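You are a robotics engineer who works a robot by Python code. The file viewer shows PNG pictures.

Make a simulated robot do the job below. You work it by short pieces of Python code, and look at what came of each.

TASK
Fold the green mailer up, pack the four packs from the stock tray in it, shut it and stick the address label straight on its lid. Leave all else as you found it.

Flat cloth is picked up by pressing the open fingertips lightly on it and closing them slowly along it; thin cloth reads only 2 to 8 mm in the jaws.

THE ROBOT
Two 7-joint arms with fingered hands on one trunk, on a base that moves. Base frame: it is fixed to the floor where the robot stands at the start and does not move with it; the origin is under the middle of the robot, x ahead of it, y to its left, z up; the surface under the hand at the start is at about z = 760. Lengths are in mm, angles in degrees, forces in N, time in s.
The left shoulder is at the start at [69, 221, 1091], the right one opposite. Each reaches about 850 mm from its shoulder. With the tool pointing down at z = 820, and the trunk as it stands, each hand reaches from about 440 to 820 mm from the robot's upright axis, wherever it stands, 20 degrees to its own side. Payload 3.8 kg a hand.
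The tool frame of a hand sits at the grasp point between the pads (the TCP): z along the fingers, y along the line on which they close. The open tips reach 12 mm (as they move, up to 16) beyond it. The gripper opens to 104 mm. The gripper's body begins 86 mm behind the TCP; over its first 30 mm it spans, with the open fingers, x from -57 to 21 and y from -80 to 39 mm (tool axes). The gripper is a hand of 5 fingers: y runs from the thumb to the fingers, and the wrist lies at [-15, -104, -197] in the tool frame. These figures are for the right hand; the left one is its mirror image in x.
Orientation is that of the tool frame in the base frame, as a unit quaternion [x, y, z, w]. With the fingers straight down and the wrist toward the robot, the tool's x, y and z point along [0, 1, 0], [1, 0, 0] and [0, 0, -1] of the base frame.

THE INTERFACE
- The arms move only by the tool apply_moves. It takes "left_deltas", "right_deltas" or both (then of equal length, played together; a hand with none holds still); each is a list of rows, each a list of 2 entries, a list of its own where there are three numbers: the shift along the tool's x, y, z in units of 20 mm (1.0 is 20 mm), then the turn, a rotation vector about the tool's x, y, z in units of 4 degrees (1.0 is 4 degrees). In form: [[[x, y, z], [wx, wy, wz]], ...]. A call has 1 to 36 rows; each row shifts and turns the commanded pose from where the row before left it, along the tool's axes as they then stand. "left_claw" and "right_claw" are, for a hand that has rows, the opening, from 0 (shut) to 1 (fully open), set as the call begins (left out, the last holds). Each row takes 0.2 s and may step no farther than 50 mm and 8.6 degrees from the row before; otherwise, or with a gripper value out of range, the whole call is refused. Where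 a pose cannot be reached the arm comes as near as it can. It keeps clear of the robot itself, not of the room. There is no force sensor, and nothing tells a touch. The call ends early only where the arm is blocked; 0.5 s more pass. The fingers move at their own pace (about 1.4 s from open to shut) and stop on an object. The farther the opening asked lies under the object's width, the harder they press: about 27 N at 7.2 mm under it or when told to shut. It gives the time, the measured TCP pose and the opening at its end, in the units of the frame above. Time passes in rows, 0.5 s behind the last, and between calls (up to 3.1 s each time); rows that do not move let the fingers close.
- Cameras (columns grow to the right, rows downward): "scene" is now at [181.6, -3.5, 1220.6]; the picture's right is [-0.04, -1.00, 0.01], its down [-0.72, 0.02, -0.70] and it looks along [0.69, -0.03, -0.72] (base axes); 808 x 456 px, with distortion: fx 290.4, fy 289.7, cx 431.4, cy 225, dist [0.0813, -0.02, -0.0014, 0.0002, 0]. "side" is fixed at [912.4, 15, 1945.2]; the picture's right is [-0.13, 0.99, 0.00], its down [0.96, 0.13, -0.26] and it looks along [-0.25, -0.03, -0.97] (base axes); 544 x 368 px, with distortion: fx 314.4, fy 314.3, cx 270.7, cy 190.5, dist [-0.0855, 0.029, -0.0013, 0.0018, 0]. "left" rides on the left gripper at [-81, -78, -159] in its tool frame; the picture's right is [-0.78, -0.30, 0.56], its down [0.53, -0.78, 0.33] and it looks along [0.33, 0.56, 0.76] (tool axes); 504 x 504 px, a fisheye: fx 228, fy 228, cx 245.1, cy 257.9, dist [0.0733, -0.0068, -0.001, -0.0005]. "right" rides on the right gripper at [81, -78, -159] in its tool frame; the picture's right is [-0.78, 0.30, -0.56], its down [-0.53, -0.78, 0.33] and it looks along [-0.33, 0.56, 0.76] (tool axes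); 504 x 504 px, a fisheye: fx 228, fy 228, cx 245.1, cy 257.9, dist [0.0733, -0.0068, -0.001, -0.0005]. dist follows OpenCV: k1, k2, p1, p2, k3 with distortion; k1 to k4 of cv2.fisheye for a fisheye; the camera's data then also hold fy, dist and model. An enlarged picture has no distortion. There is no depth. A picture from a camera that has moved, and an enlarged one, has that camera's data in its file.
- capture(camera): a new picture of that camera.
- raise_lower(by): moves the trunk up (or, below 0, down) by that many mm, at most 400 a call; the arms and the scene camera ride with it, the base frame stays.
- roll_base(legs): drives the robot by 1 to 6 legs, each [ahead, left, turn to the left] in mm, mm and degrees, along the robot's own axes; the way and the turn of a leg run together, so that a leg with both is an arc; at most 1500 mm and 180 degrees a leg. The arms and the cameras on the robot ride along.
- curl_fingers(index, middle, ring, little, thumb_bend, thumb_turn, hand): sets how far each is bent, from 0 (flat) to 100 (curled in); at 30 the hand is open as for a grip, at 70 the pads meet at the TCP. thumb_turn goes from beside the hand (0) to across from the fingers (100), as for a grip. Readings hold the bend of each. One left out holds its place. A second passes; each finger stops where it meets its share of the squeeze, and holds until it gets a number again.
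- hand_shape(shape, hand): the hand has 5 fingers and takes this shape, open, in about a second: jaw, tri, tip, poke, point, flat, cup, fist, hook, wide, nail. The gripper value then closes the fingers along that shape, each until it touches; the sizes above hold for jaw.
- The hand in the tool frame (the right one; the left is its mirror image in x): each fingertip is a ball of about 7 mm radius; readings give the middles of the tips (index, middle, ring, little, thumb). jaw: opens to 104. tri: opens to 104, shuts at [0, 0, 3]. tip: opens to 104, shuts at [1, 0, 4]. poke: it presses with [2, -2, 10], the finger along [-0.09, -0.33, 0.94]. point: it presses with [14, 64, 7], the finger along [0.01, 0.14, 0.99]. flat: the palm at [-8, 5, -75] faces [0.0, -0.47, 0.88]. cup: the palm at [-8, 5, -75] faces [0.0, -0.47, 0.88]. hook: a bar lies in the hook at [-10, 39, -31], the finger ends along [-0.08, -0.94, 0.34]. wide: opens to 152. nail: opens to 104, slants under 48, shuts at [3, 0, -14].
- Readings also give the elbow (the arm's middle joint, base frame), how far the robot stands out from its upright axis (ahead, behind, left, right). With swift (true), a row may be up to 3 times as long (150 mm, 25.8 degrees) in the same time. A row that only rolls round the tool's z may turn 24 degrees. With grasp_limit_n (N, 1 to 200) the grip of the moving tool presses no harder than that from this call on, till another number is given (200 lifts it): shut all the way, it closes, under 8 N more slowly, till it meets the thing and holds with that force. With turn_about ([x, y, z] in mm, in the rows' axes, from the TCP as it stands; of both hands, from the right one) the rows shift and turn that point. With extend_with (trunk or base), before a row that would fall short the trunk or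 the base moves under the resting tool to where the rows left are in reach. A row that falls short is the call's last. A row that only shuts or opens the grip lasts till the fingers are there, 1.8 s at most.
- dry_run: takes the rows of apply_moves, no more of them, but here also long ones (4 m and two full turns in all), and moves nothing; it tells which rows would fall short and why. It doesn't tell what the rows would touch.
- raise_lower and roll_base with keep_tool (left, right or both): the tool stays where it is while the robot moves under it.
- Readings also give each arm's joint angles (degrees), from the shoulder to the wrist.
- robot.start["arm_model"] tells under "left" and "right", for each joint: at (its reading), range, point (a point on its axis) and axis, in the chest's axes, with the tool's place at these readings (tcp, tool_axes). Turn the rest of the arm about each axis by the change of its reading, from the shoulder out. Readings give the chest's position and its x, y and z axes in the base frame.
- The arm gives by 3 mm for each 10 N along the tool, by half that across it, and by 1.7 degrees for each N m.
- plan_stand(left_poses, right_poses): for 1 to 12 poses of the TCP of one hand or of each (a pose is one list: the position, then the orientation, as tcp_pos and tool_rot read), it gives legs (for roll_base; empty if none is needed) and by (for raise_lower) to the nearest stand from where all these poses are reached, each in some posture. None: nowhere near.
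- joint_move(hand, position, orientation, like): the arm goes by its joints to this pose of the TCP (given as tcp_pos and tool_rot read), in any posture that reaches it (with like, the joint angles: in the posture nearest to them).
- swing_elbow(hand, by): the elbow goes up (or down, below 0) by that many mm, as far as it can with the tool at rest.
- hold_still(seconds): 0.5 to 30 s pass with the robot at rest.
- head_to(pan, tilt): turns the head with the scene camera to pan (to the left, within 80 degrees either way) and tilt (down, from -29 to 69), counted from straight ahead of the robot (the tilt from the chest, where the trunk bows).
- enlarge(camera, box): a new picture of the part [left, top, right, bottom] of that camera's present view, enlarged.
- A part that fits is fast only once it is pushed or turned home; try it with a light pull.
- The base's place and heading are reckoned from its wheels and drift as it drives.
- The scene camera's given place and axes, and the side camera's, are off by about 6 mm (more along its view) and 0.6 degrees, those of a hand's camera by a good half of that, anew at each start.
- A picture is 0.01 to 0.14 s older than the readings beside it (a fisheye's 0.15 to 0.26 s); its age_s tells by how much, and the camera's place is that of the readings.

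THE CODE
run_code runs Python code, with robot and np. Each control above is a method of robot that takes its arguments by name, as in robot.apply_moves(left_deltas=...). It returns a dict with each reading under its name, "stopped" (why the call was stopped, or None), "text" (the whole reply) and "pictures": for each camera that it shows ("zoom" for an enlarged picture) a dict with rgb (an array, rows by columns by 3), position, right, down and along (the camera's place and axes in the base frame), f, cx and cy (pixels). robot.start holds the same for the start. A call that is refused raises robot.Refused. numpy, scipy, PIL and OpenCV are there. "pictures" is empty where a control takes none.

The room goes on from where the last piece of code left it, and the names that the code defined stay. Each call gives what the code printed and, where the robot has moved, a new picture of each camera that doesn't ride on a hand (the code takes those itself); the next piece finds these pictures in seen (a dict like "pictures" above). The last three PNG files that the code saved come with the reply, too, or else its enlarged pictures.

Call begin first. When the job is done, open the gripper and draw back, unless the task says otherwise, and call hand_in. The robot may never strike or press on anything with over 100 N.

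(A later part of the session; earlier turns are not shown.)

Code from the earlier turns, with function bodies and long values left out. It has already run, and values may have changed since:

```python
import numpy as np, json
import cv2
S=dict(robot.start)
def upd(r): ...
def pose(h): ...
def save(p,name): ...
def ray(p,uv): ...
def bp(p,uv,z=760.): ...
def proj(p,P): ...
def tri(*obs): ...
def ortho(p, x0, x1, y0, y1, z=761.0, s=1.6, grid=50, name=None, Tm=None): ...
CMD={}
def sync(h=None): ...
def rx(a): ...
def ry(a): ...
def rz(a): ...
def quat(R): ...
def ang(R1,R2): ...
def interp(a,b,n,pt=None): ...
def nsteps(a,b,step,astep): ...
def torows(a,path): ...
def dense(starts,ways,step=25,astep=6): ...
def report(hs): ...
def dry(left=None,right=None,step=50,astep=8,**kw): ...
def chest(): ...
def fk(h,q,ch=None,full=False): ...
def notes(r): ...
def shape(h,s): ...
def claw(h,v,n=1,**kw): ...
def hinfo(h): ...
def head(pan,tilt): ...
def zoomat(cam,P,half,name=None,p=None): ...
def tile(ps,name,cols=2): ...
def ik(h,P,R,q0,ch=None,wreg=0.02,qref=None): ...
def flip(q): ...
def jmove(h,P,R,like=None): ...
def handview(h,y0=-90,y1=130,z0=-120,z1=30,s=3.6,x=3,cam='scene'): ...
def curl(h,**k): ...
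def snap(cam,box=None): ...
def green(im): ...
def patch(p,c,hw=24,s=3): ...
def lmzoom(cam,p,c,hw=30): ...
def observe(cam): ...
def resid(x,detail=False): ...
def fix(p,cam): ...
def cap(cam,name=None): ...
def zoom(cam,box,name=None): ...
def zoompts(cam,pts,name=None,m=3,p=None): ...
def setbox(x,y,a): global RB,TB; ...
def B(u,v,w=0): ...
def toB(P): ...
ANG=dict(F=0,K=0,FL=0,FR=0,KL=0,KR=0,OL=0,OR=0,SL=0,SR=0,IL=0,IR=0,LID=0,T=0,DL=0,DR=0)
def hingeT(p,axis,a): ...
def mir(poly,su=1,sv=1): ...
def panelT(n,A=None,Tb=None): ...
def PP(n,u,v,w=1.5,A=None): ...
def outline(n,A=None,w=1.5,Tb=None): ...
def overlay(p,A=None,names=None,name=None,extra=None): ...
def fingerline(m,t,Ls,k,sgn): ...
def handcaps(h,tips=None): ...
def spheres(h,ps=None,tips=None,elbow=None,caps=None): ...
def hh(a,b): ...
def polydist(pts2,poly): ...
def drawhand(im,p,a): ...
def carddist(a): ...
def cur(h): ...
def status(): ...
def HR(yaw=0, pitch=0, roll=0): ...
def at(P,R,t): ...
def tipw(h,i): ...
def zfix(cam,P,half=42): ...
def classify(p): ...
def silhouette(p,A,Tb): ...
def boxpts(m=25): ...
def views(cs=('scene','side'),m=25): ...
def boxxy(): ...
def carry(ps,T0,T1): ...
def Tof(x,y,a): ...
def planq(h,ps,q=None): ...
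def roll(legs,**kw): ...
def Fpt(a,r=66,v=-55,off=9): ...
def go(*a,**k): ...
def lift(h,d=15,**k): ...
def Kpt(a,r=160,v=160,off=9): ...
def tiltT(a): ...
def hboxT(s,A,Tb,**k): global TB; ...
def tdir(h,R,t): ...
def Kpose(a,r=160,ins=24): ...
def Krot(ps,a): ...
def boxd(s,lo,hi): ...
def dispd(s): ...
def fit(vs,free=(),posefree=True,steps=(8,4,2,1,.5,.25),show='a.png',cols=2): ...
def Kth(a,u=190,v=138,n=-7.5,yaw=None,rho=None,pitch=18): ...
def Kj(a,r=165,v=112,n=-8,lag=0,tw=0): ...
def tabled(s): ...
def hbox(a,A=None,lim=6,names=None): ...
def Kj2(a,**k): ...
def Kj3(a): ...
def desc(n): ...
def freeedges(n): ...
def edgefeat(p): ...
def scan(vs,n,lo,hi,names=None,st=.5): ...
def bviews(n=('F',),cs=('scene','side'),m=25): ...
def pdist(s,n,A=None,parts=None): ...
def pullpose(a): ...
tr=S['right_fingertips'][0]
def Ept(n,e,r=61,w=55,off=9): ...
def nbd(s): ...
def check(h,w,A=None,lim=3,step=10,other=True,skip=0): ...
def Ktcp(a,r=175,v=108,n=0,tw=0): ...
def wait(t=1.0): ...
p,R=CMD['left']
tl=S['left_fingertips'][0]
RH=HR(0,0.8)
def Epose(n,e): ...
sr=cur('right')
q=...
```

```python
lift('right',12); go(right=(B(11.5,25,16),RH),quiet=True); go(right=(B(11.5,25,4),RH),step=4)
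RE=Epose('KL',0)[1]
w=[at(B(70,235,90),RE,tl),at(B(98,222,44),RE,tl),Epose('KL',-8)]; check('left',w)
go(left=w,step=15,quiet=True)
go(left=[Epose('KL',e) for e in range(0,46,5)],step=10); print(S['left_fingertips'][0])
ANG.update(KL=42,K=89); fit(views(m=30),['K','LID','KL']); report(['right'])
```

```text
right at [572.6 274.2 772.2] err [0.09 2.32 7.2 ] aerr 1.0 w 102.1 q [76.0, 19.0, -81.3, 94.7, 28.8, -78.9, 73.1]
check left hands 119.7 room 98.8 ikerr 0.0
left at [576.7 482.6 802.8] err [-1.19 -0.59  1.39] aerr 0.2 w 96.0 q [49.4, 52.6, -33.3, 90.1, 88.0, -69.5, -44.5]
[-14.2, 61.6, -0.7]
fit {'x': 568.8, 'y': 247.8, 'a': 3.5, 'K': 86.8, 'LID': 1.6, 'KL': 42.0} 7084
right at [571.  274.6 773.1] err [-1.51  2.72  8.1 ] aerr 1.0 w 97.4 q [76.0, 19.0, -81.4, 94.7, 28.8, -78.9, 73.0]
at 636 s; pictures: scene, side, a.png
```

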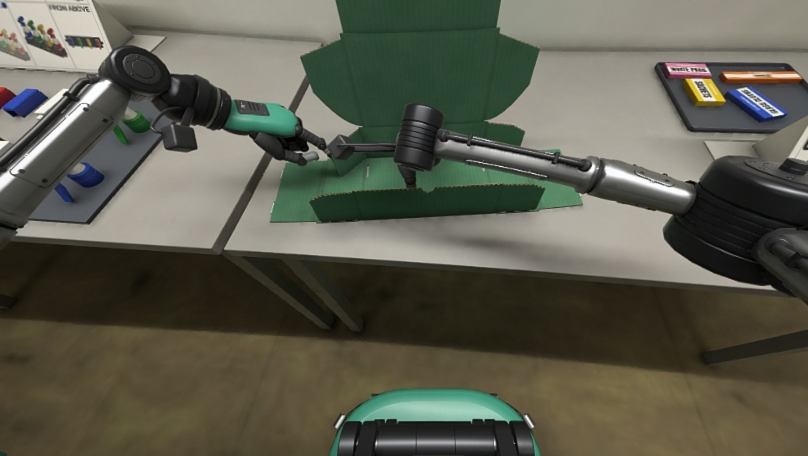

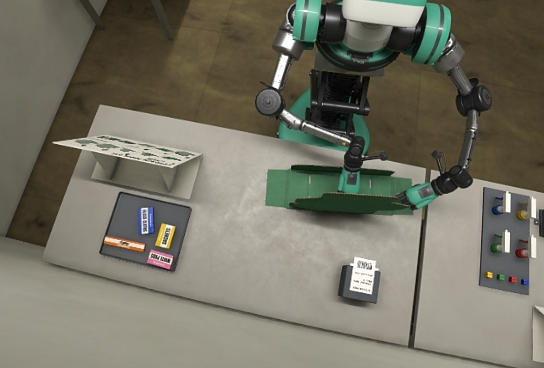

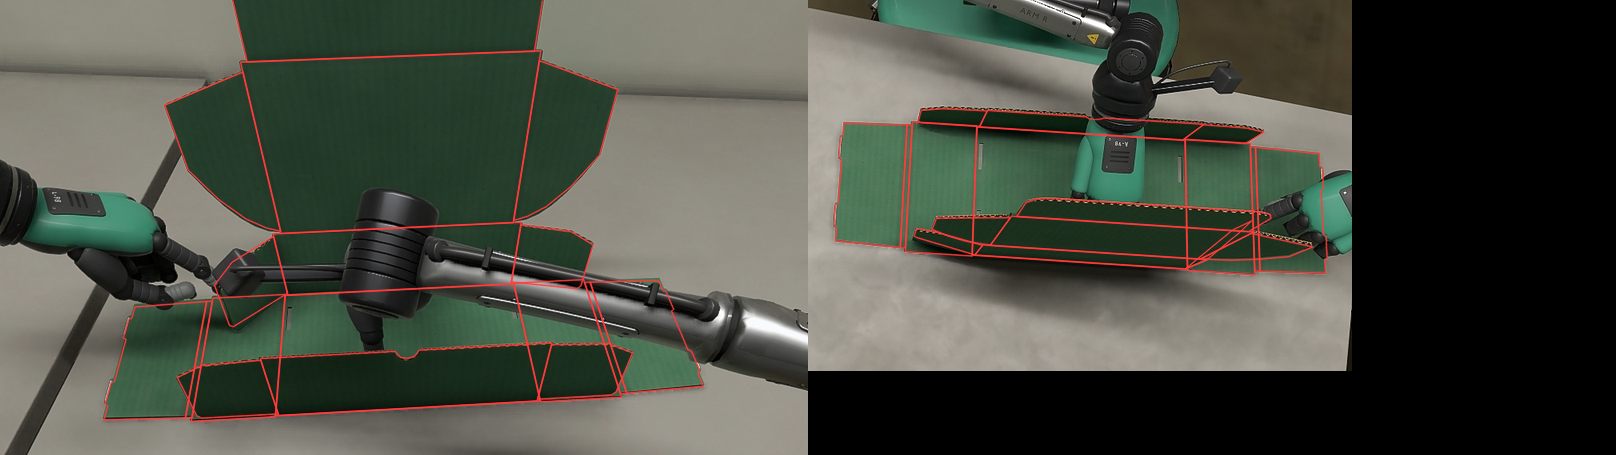

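```python
def earviews(n,cs):
    su=1 if n[0]=='K' else -1; sv=1 if n[1]=='L' else -1
    return [zoompts(c,[B(su*u,sv*v,w) for u in(-5,85) for v in(75,165) for w in(0,80)],m=0) for c in cs]
go(left=[Epose('KL',e) for e in list(range(50,111,6))+[114]],step=10)
vs=earviews('KL',('left','scene','side')); scan(vs,'KL',90,130); im=[overlay(p,names=['KL','K','B']) for p in vs]
go(left=[Epose('KL',e) for e in range(105,60,-7)],step=10,quiet=True)
vs=earviews('KL',('left','scene','side')); scan(vs,'KL',60,110); im+=[overlay(p,names=['KL','K','B']) for p in vs]
tile([cv2.resize(i,None,fx=.66,fy=.66,interpolation=cv2.INTER_AREA) for i in im],'a.png',3)
```

```text
left at [563.1 416.9 801.1] err [-1.98 -0.48 -0.31] aerr 0.3 w 96.0 q [49.4, 49.2, -36.5, 97.6, 81.1, -67.5, -34.1]
scan KL 112.5 [(113.0, 0.15), (112.0, 0.09), (111.0, 0.02)]
scan KL 74.5 [(74.5, 0.06), (74.0, 0.09), (74.0, 0.07)]
at 641 s; pictures: scene, side, a.png
```

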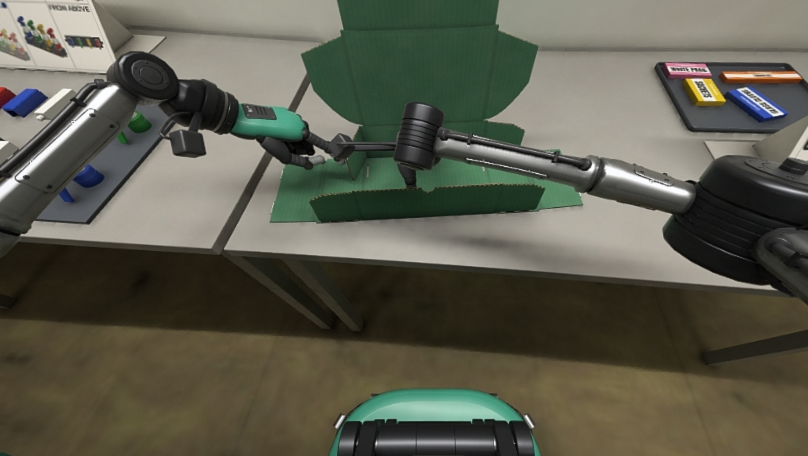

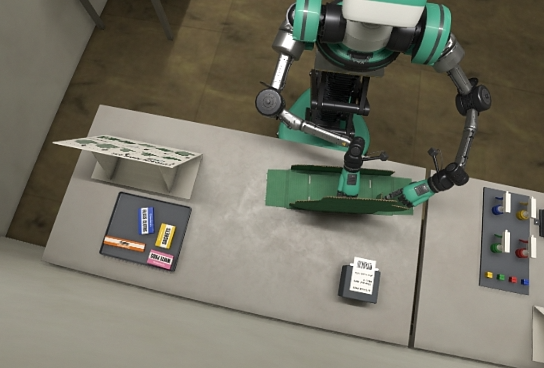

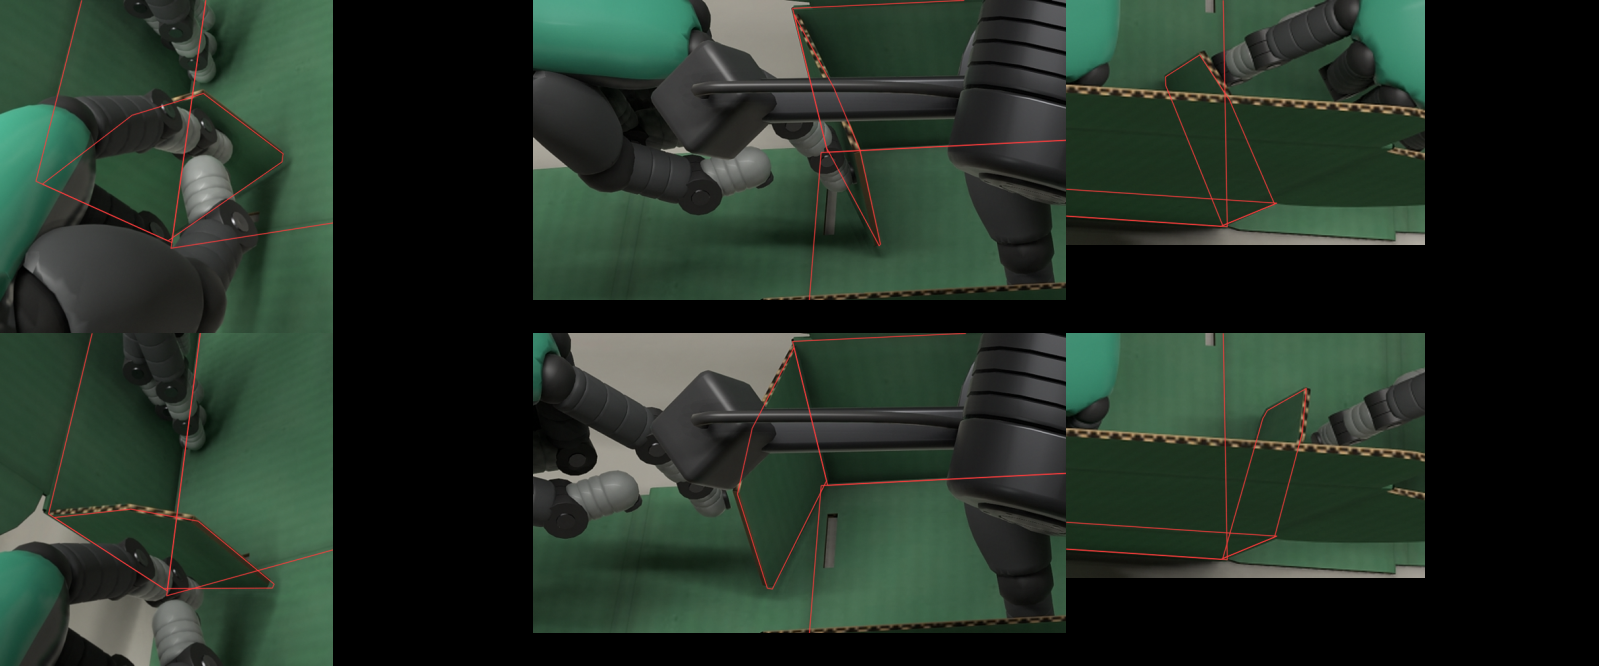

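```python
def earfold(n,e,hold,frm=66,back=70,cs=None,show=True):
    h='left' if n[1]=='L' else 'right'; cs=cs or (h,'scene','side')
    go(**{h:[Epose(n,x) for x in list(np.arange(frm,e-1,6))+[e]]},step=10,quiet=True)
    vs=earviews(n,cs[:2]); scan(vs,n,e-25,e+15)
    if hold: wait(hold)
    go(**{h:[Epose(n,x) for x in list(np.arange(e-7,back,-7))+[back]]},step=10,quiet=True)
    vs=earviews(n,cs); scan(vs,n,55,115)
    if show: tile([cv2.resize(overlay(p,names=[n,n[0],'B']),None,fx=.66,fy=.66,interpolation=cv2.INTER_AREA) for p in vs],'a.png',3)
earfold('KL',114,30,back=66)
```

```text
scan KL 113.0 [(113.0, 0.15), (111.0, 0.08)]
scan KL 86.0 [(86.0, 0.19), (87.0, 0.07), (86.5, 0.07)]
at 678 s; pictures: scene, side, a.png
```

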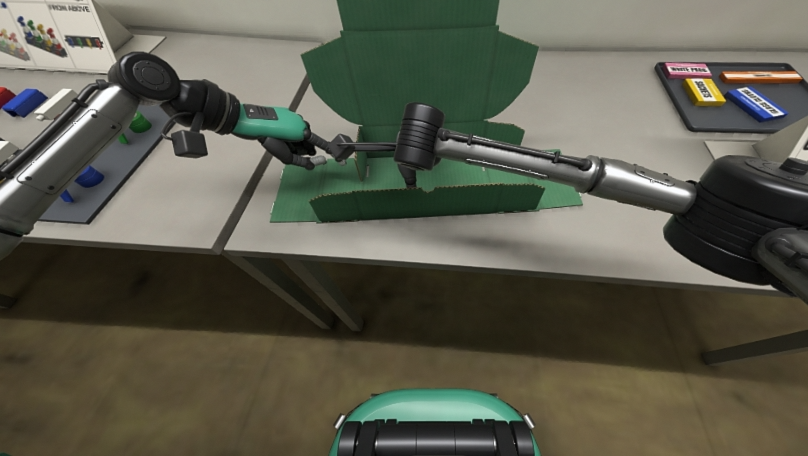

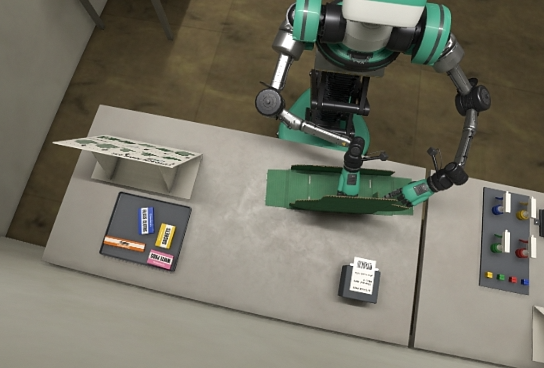

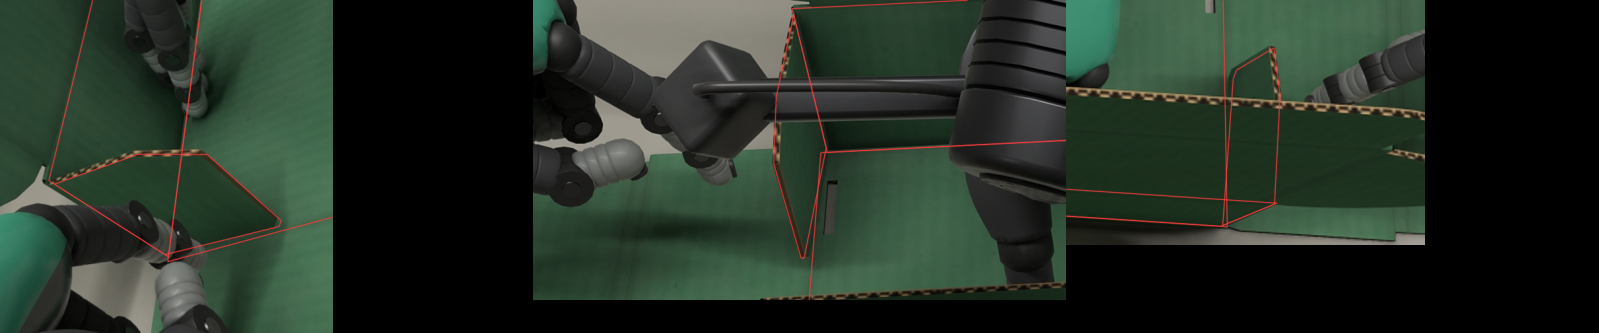

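```python
earfold('KL',114,12,frm=72,back=74)
vs=bviews(('F',),cs=('scene',)); scan(vs,'F',80,105)
print([toB(tipw('right',i)) for i in(0,1,4)],toB(pose('right')[0]))
```

```text
scan KL 111.5 [(111.5, 0.14), (111.5, 0.07)]
scan KL 87.5 [(87.0, 0.21), (87.5, 0.06), (87.5, 0.07)]
scan F 95.0 [(95.0, 0.32)]
[array([63.73, 32.24,  9.18]), array([65.9 , 14.94,  8.2 ]), array([-50.89,  27.  ,   7.94])] [ 6.26 26.12 10.6 ]
at 697 s; pictures: scene, side, a.png
```

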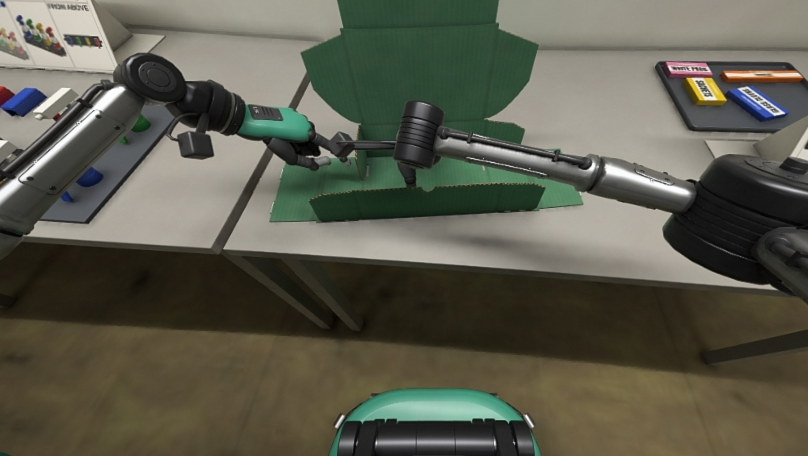

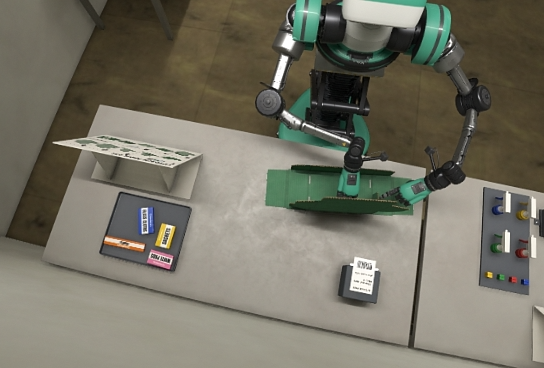

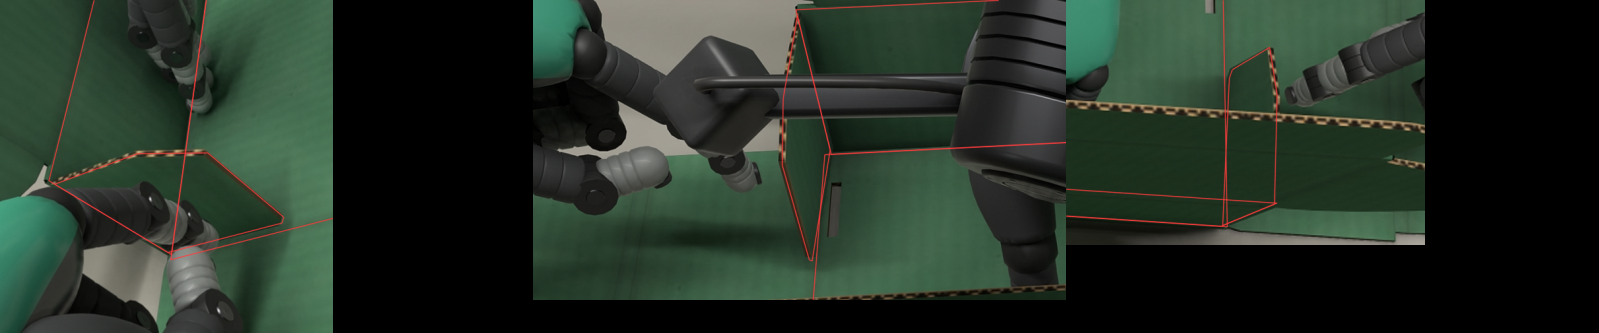

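```python
RE=HR(-88,3)
def Fpull(a,v=138,r=66):
    a=np.radians(a); off=-8.5
    return at(B(-79.3-r*np.cos(a)-off*np.sin(a),v,1.5+r*np.sin(a)-off*np.cos(a)),RE,tl)
w=[at(B(0,165,50),HR(-70,3),tl),at(B(-45,142,67),RE,tl),Fpull(99)]; check('left',w)
s=spheres('left',Fpull(79)); print(hbox(s,dict(ANG,F=79)),hh(s,cur('right')))
go(left=w,step=15,quiet=True); go(left=[Fpull(90),Fpull(78)],step=4); wait(2)
vs=bviews(('F',),cs=('scene',)); scan(vs,'F',70,105,names=['F','FR'])
go(left=[Fpull(102)],step=8,quiet=True)
vs=bviews(('F',),cs=('scene',)); scan(vs,'F',70,105,names=['F','FR']); tile([overlay(vs[0])],'a.png',1)
```

```text
check left hands 38.7 room 119.0 ikerr 0.0
FL:idx2 0, FL:idx1 5 (32.8, 'idx0', 'cam')
left at [481.9 443.7 826.2] err [-2.49 -0.54  0.97] aerr 0.1 w 95.9 q [43.4, 58.9, -30.2, 106.4, 98.1, -77.7, -54.3]
scan F 80.0 [(80.0, 0.42)]
scan F 90.5 [(90.5, 0.37)]
at 706 s; pictures: scene, side, a.png
```

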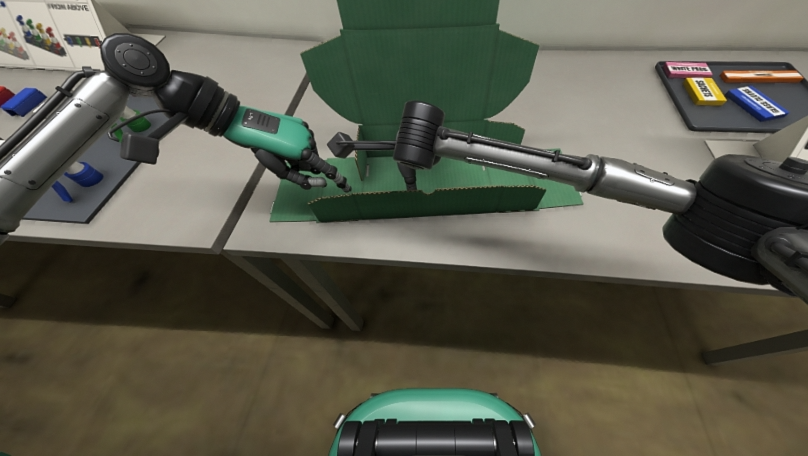

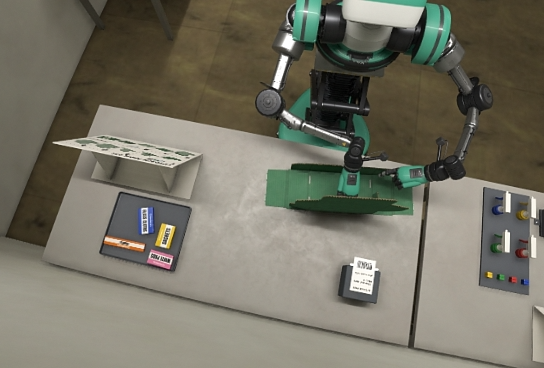

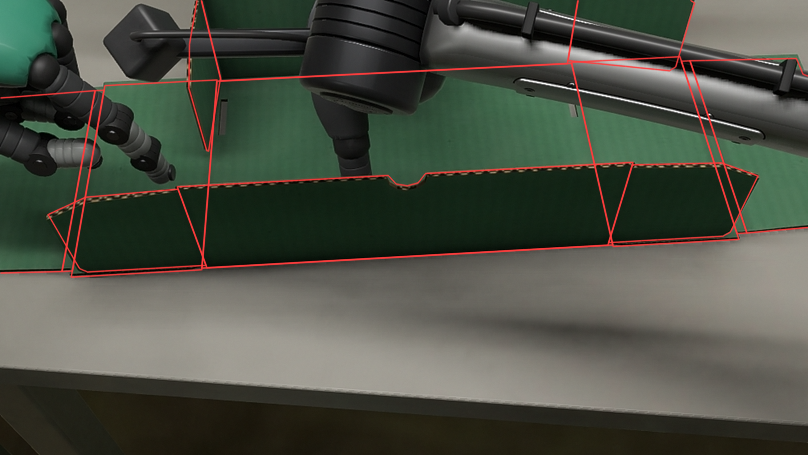

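```python
go(left=[Fpull(90),Fpull(74)],step=4,quiet=True); wait(2); go(left=[Fpull(100)],step=8,quiet=True)
vs=bviews(('F',),cs=('scene',)); scan(vs,'F',70,105,names=['F','FR'])
def Epose(n,e):
    sv=1 if n[1]=='L' else -1; R=HR(-sv*(65 if n[0]=='K' else np.interp(e,[0,120],[50,70])),3)
    return at(Ept(n,e,r=np.interp(e,[0,30],[65,61]),w=44 if n[0]=='K' else 18),R,tl if sv>0 else tr)
w=[at(B(-55,215,67),HR(-80,3),tl),at(B(-100,220,60),HR(-55,3),tl),at(B(-105,190,20),HR(-50,3),tl),Epose('FL',-8)]; check('left',w)
for e in(0,45,90,115): s=spheres('left',Epose('FL',e)); print(hbox(s,dict(ANG,FL=e),lim=4),hh(s,cur('right')))
```

```text
scan F 87.5 [(87.5, 0.39)]
check left hands 47.4 room 114.2 ikerr 0.0
FL:idx2 -0, FL:idx1 2 (99.0, 'palm', 'cam')
FL:idx2 -0 (87.2, 'palm', 'cam')
FL:idx2 -0 (69.4, 'palm', 'cam')
FL:idx2 0 (57.2, 'palm', 'cam')
at 714 s; pictures: scene, side, 965_zoom.png
```

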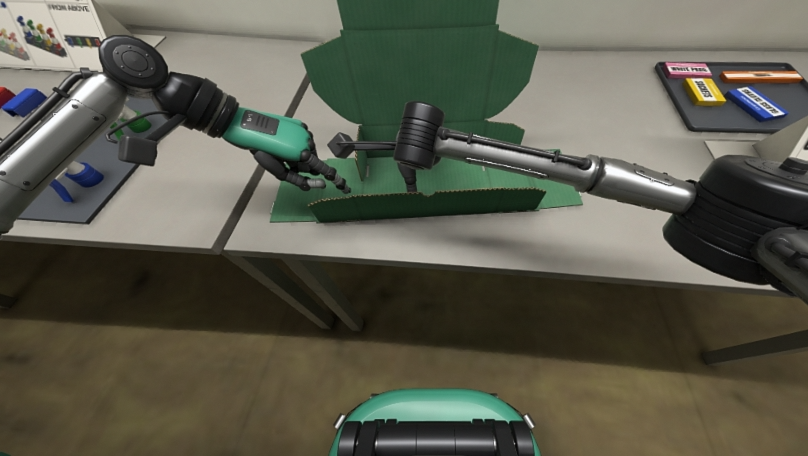

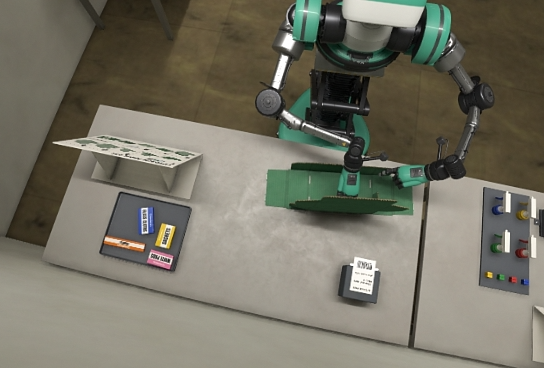

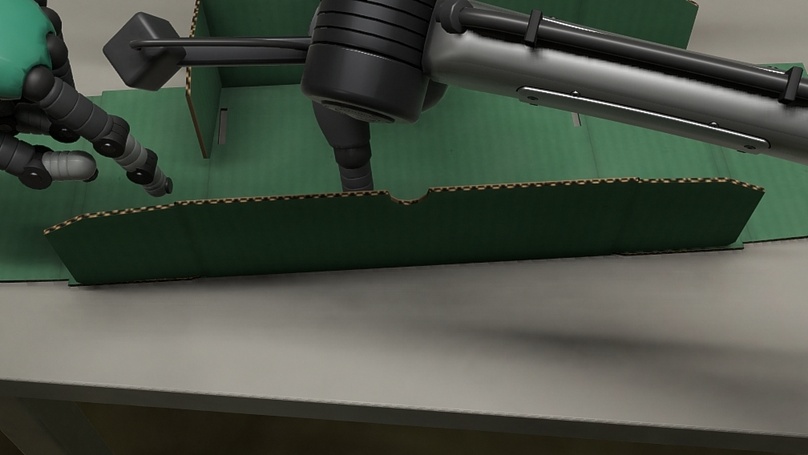

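```python
go(left=w,step=15,quiet=True)
go(left=[Epose('FL',e) for e in range(0,46,5)],step=10)
b0=boxxy(); ANG['FL']=43; fit(views(m=30),['K','LID'],show=None); b1=boxxy()
assert np.abs(np.array(b0)-b1).max()<4
earfold('FL',115,30,frm=50,back=70)
```

```text
left at [490.  476.9 775.8] err [-0.75  0.13  0.39] aerr 0.3 w 95.8 q [-40.9, 110.7, 26.0, 113.8, 118.6, -22.8, -39.5]
fit {'x': 570.0, 'y': 247.8, 'a': 3.5, 'K': 86.0, 'LID': -0.1} 8162
scan FL 113.0 [(113.0, 0.16), (114.5, 0.08)]
scan FL 90.0 [(88.5, 0.11), (91.0, 0.12), (90.5, 0.11)]
at 759 s; pictures: scene, side, a.png
```

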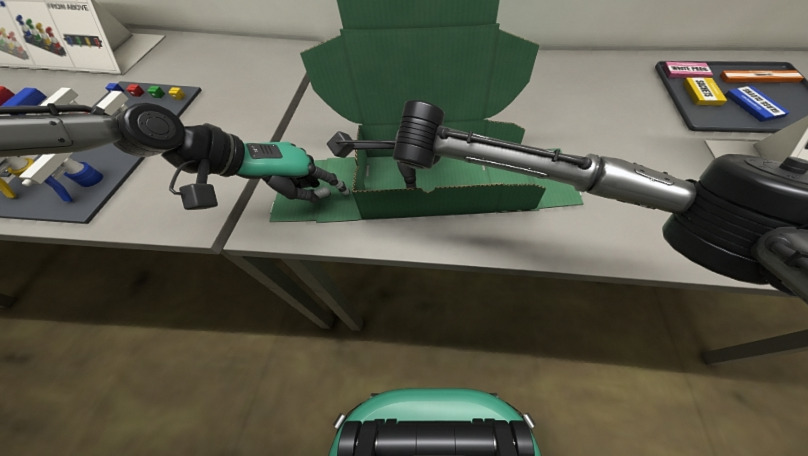

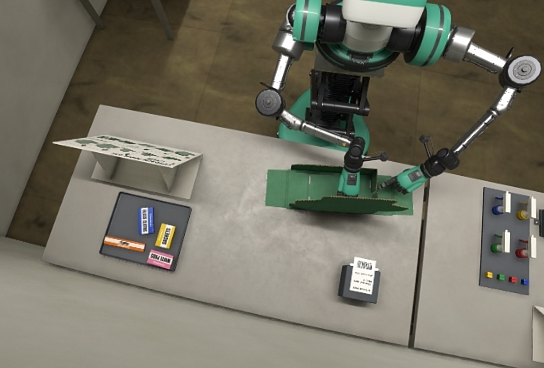

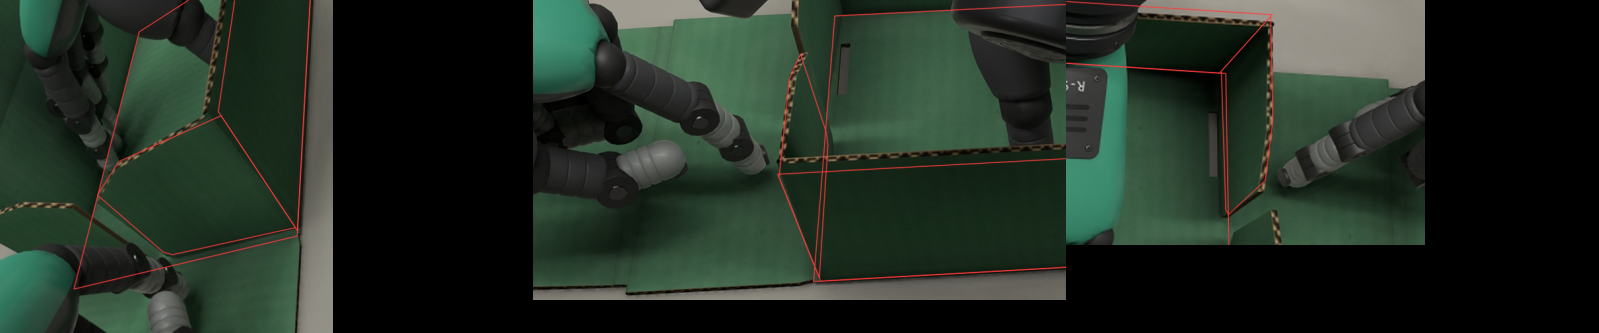

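```python
ANG['F']=91
w=[at(B(-30,190,40),HR(-60,3),tl),(B(-50,270,150),HR(-40,3))]; check('left',w); go(left=w,quiet=True)
upd(robot.swing_elbow(hand='left',by=-90)); print(S['left_joint angles'],S['left_elbow'])
shape('left','jaw'); claw('left',1.0)
lift('right',10,step=5)
w=[(B(0,25,30),RH),(B(-2,15,115),RH),(B(-40,-150,130),HR(25,0)),(B(-20,-270,140),HR(50,3))]; check('right',w); go(right=w,quiet=True)
shape('right','point'); wait(2); tr=S['right_fingertips'][0]; hinfo('left'); hinfo('right')
fit(views(m=30),['K','LID','KR','DL','DR'],show=None)
vs=bviews(('F',),cs=('scene',)); scan(vs,'F',80,100,names=['F','FR'])
RHL=HR(0,0.8)
w=[(B(-30,120,135),HR(-15,0)),(B(-2,-20,115),RHL),(B(-1,-25,25),RHL),(B(6,-25,20),RHL)]; check('left',w)
```

```text
check left hands 80.4 room 141.6 ikerr 0.0
[-17.6, 95.4, 29.7, 120.2, 96.8, -47.7, -4.8] [127.3, 747.0, 1119.7]
check right hands 105.8 room 180.8 ikerr 0.0
left jaw w 102.7 bend [31.0, 30.0, 30.0, 33.0, 30.0, 97.0] tips [[-6.0, 57.1, 3.5], [11.2, 59.5, 4.5], [26.8, 59.7, -0.7], [41.9, 53.4, -16.7], [0.3, -59.7, 2.0]]
right point w 0.2 bend [29.0, 100.0, 100.0, 100.0, 99.0, 87.0] tips [[13.3, 63.5, 0.2], [-10.0, -7.1, -56.9], [-24.6, -9.6, -62.4], [-36.9, -10.4, -66.9], [18.0, 30.6, -27.0]]
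fit {'x': 570.5, 'y': 247.5, 'a': 3.5, 'K': 86.5, 'LID': -0.6, 'KR': 12.2, 'DL': -2.0, 'DR': -0.5} 9947
scan F 92.0 [(92.0, 0.53)]
check left hands 104.4 room 176.7 ikerr 57.4
at 775 s; pictures: scene, side, 996_zoom.png, 998_zoom.png, 1000_zoom.png
```

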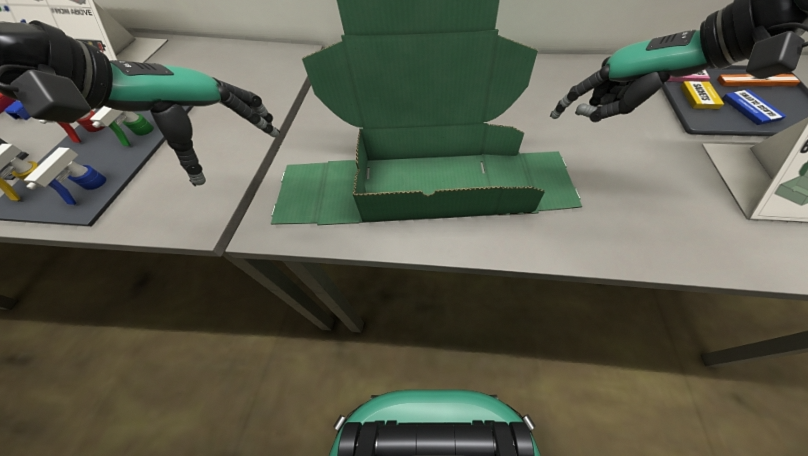

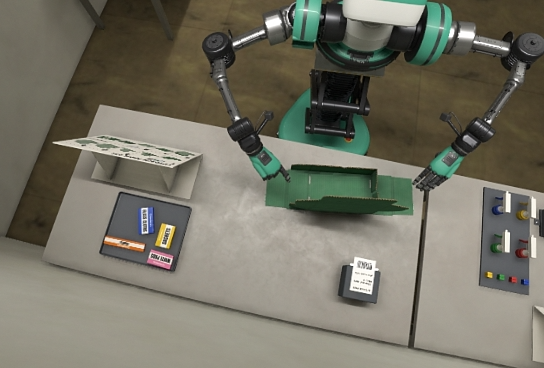

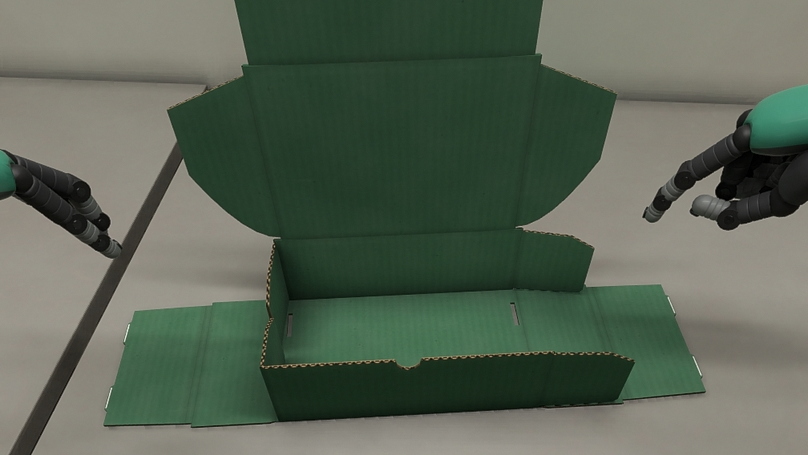

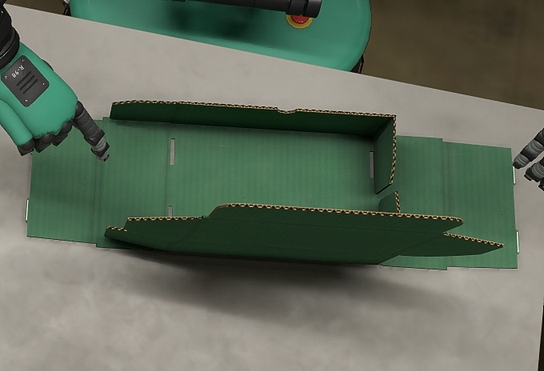

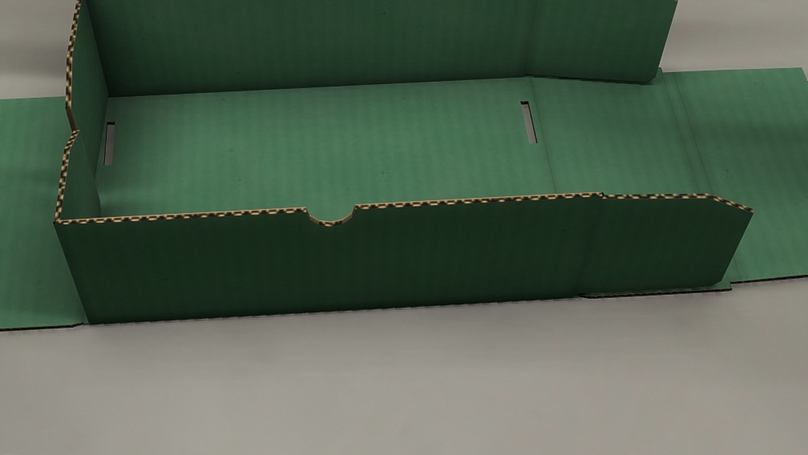

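```python
QN=np.array([62,45,-55,105,70,-70,10.])
def goodq(h,ps):
    q,e1,e2=ik(h,ps[0],ps[1],QN,wreg=0.1); q,e1,e2=ik(h,ps[0],ps[1],q,wreg=0.01); return q,e1,e2
def reset(h,ps=None):
    ps=ps or CMD[h]; q,e1,e2=goodq(h,ps); print('reset to',q,round(e1,1),fk(h,q,full=True)[2][3]); jmove(h,ps[0],ps[1],q)
reset('left')
check('left',w); dry(left=w)
```

```text
reset to [ 63.25  86.51 -48.99 119.63  92.65 -53.45  -5.05] 0.0 [ 128.1   745.12 1083.79]
left at [506.3 514.3 914.4] err [2.69 0.11 3.4 ] aerr 0.4 w 102.7 q [-66.4, 92.6, 81.2, 120.0, 94.8, -51.9, -4.6]
check left hands 103.8 room 177.5 ikerr 56.5
left hand would fall short: row 2, 3, 4 (row 2: joint 1, 2 at its end (1 is at the shoulder); short by 46.0 mm and 5.0 degrees; another posture of the arm reaches the last pose; with extend_with the robot looks for a place from which the rows are in reach)
left fingertips at the last pose, as now bent (base frame): [[635.0, 220.0, 779.0], [636.0, 237.0, 778.0], [635.0, 253.0, 782.0], [629.0, 268.0, 799.0], [518.0, 219.0, 778.0]]
at 778 s; pictures: scene, side
```

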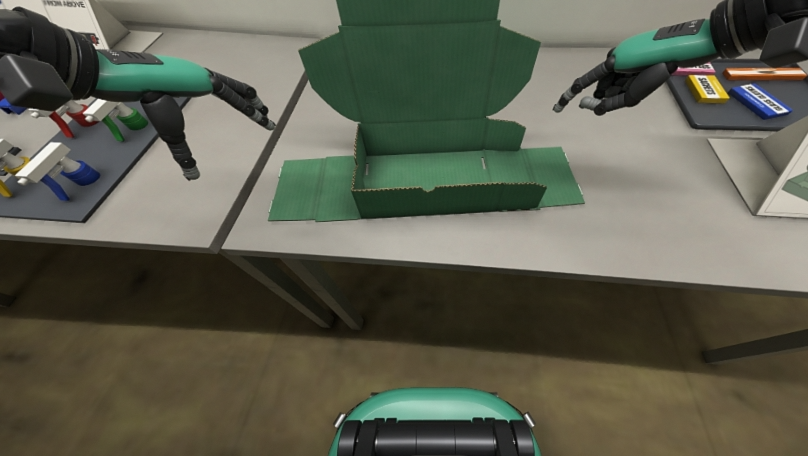

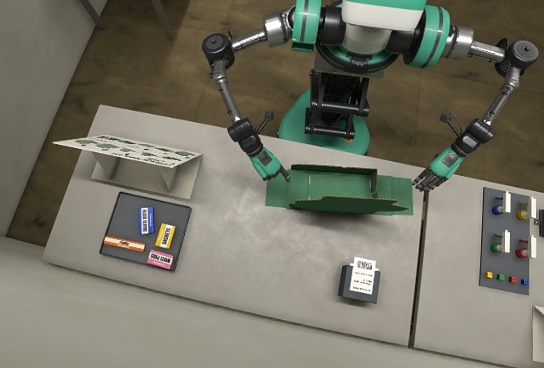

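```python
for P,yaw in(([470,500,900],-10),([470,450,920],-10),([490,520,900],0),([480,480,900],5)):
    ps=(np.array(P,float),HR(yaw,0)); q,e1,e2=ik('left',ps[0],ps[1],[40,45,-30,120,60,-85,30],wreg=0.01); print(P,yaw,q,round(e1,1),fk('left',q,full=True)[2][3],hbox(spheres('left',ps),lim=60))
ps=(np.array([480,480,910.]),HR(0,0)); q,e1,e2=ik('left',ps[0],ps[1],[40,45,-30,120,60,-85,30],wreg=0.01)
jmove('left',ps[0],ps[1],q)
```

```text
[470, 500, 900] -10 [ 20.27  58.19   1.71 135.72  52.53 -88.4   31.57] 0.0 [137.71 705.35 943.76] 
[470, 450, 920] -10 [ 38.25  57.22 -15.54 137.11  51.41 -94.    41.2 ] 0.0 [184.85 697.85 955.86] 
[490, 520, 900] 0 [ 25.22  59.47  -3.21 132.15  48.11 -90.18  39.74] 0.0 [149.45 707.39 952.03] 
[480, 480, 900] 5 [ 36.39  59.85 -17.96 135.94  43.98 -95.47  53.54] 0.0 [175.9  704.55 961.87] 
left at [479.  479.3 910.7] err [-1.  -0.7  0.7] aerr 0.1 w 102.7 q [34.9, 58.1, -13.1, 135.8, 46.8, -95.5, 46.7]
at 782 s; pictures: scene, side
```

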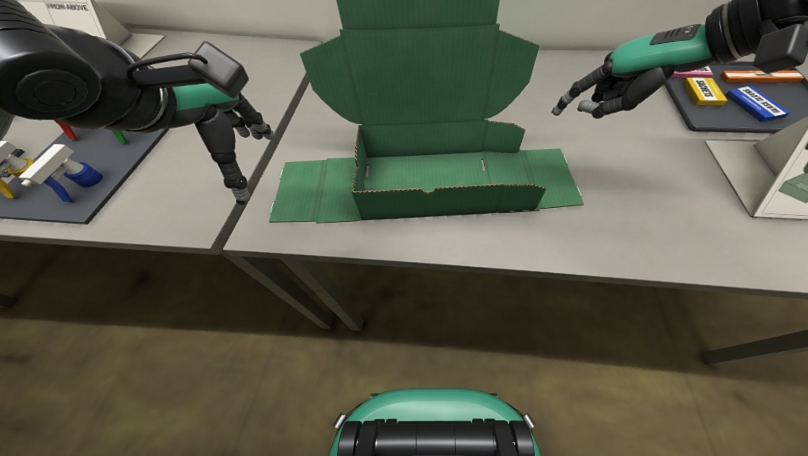

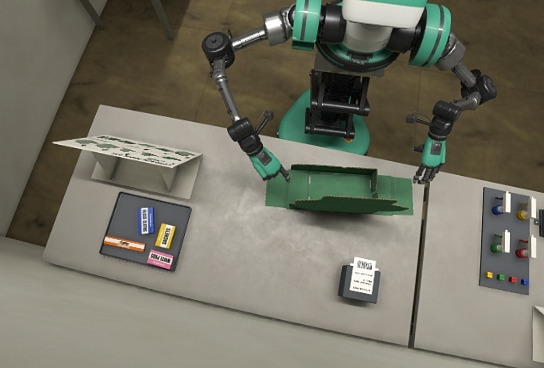

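```python
check('left',w); go(left=w,quiet=True); go(left=(B(6,-25,4),RHL),step=4)
fit(views(m=30),['K'],show=None)
RE=Epose('KR',0)[1]
w=[at(B(60,-235,95),RE,tr),at(B(96,-224,44),RE,tr),Epose('KR',2)]; check('right',w)
go(right=w,step=15,quiet=True)
go(right=[Epose('KR',e) for e in range(5,46,5)],step=10)
b0=boxxy(); ANG['KR']=43; fit(views(m=30),['K','LID'],show=None); b1=boxxy()
assert np.abs(np.array(b0)-b1).max()<4
earfold('KR',114,30,frm=50,back=70)
```

```text
check left hands 103.1 room 149.3 ikerr 0.0
left at [576.8 223.1 771.3] err [-1.22  0.19  6.3 ] aerr 0.7 w 102.4 q [55.9, 14.2, -58.1, 95.7, 10.9, -88.6, 60.6]
fit {'x': 572.0, 'y': 247.5, 'a': 3.8, 'K': 86.4} 7109
check right hands 112.7 room 128.7 ikerr 0.0
right at [615.3  17.2 803.3] err [0.17 2.98 1.42] aerr 0.4 w 95.9 q [72.7, 49.8, -61.8, 76.9, 101.9, -64.0, -53.8]
fit {'x': 572.0, 'y': 247.5, 'a': 3.7, 'K': 88.4, 'LID': 0.4} 7125
scan KR 117.5 [(126.5, 0.1), (117.5, 0.14)]
scan KR 91.0 [(91.5, 0.25), (90.5, 0.08), (91.5, 0.1)]
at 830 s; pictures: scene, side, a.png
```

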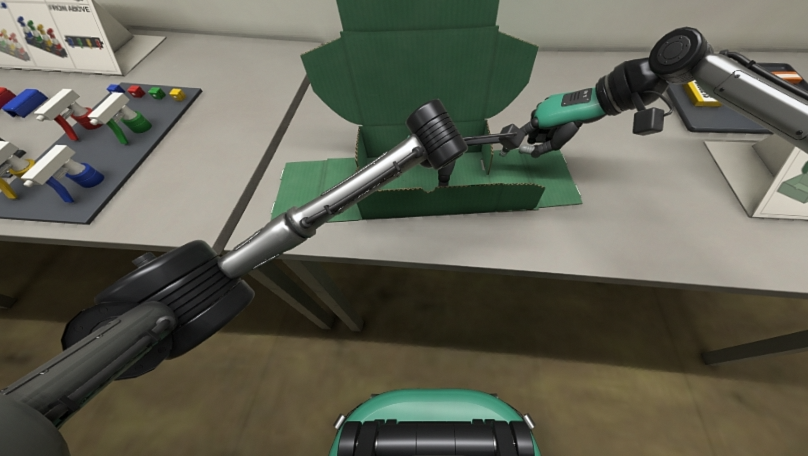

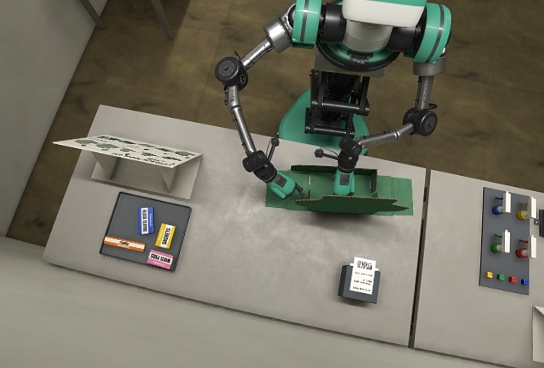

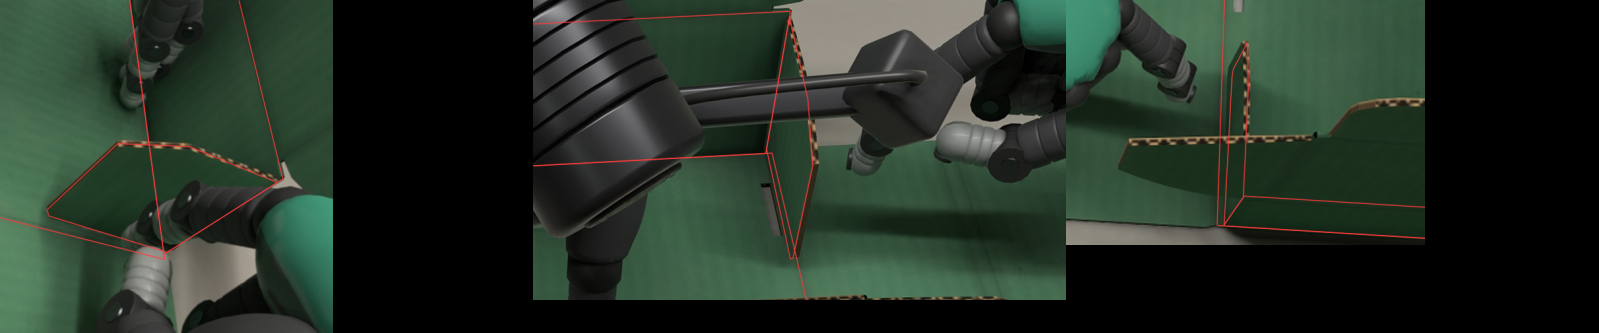

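```python
w=[at(B(0,-215,55),HR(70,3),tr),at(B(-55,-222,67),HR(75,3),tr),at(B(-100,-222,60),HR(55,3),tr),at(B(-105,-190,20),HR(50,3),tr),Epose('FR',-8)]; check('right',w)
go(right=w,step=15,quiet=True)
go(right=[Epose('FR',e) for e in range(0,46,5)],step=10)
b0=boxxy(); ANG['FR']=43; fit(views(m=30),['K','LID'],show=None); b1=boxxy()
assert np.abs(np.array(b0)-b1).max()<4
earfold('FR',112,30,frm=50,back=70)
```

```text
check right hands 99.2 room 143.9 ikerr 0.0
right at [522.7  11.9 775.1] err [ 0.7   1.31 -0.78] aerr 0.4 w 0.1 q [62.7, 69.0, -63.7, 104.5, 97.9, -48.6, -38.5]
fit {'x': 572.0, 'y': 247.2, 'a': 3.7, 'K': 86.9, 'LID': -0.3} 6770
scan FR 116.5 [(116.5, 0.13), (113.0, 0.08)]
scan FR 89.5 [(93.0, 0.12), (89.5, 0.12), (89.5, 0.2)]
at 875 s; pictures: scene, side, a.png
```

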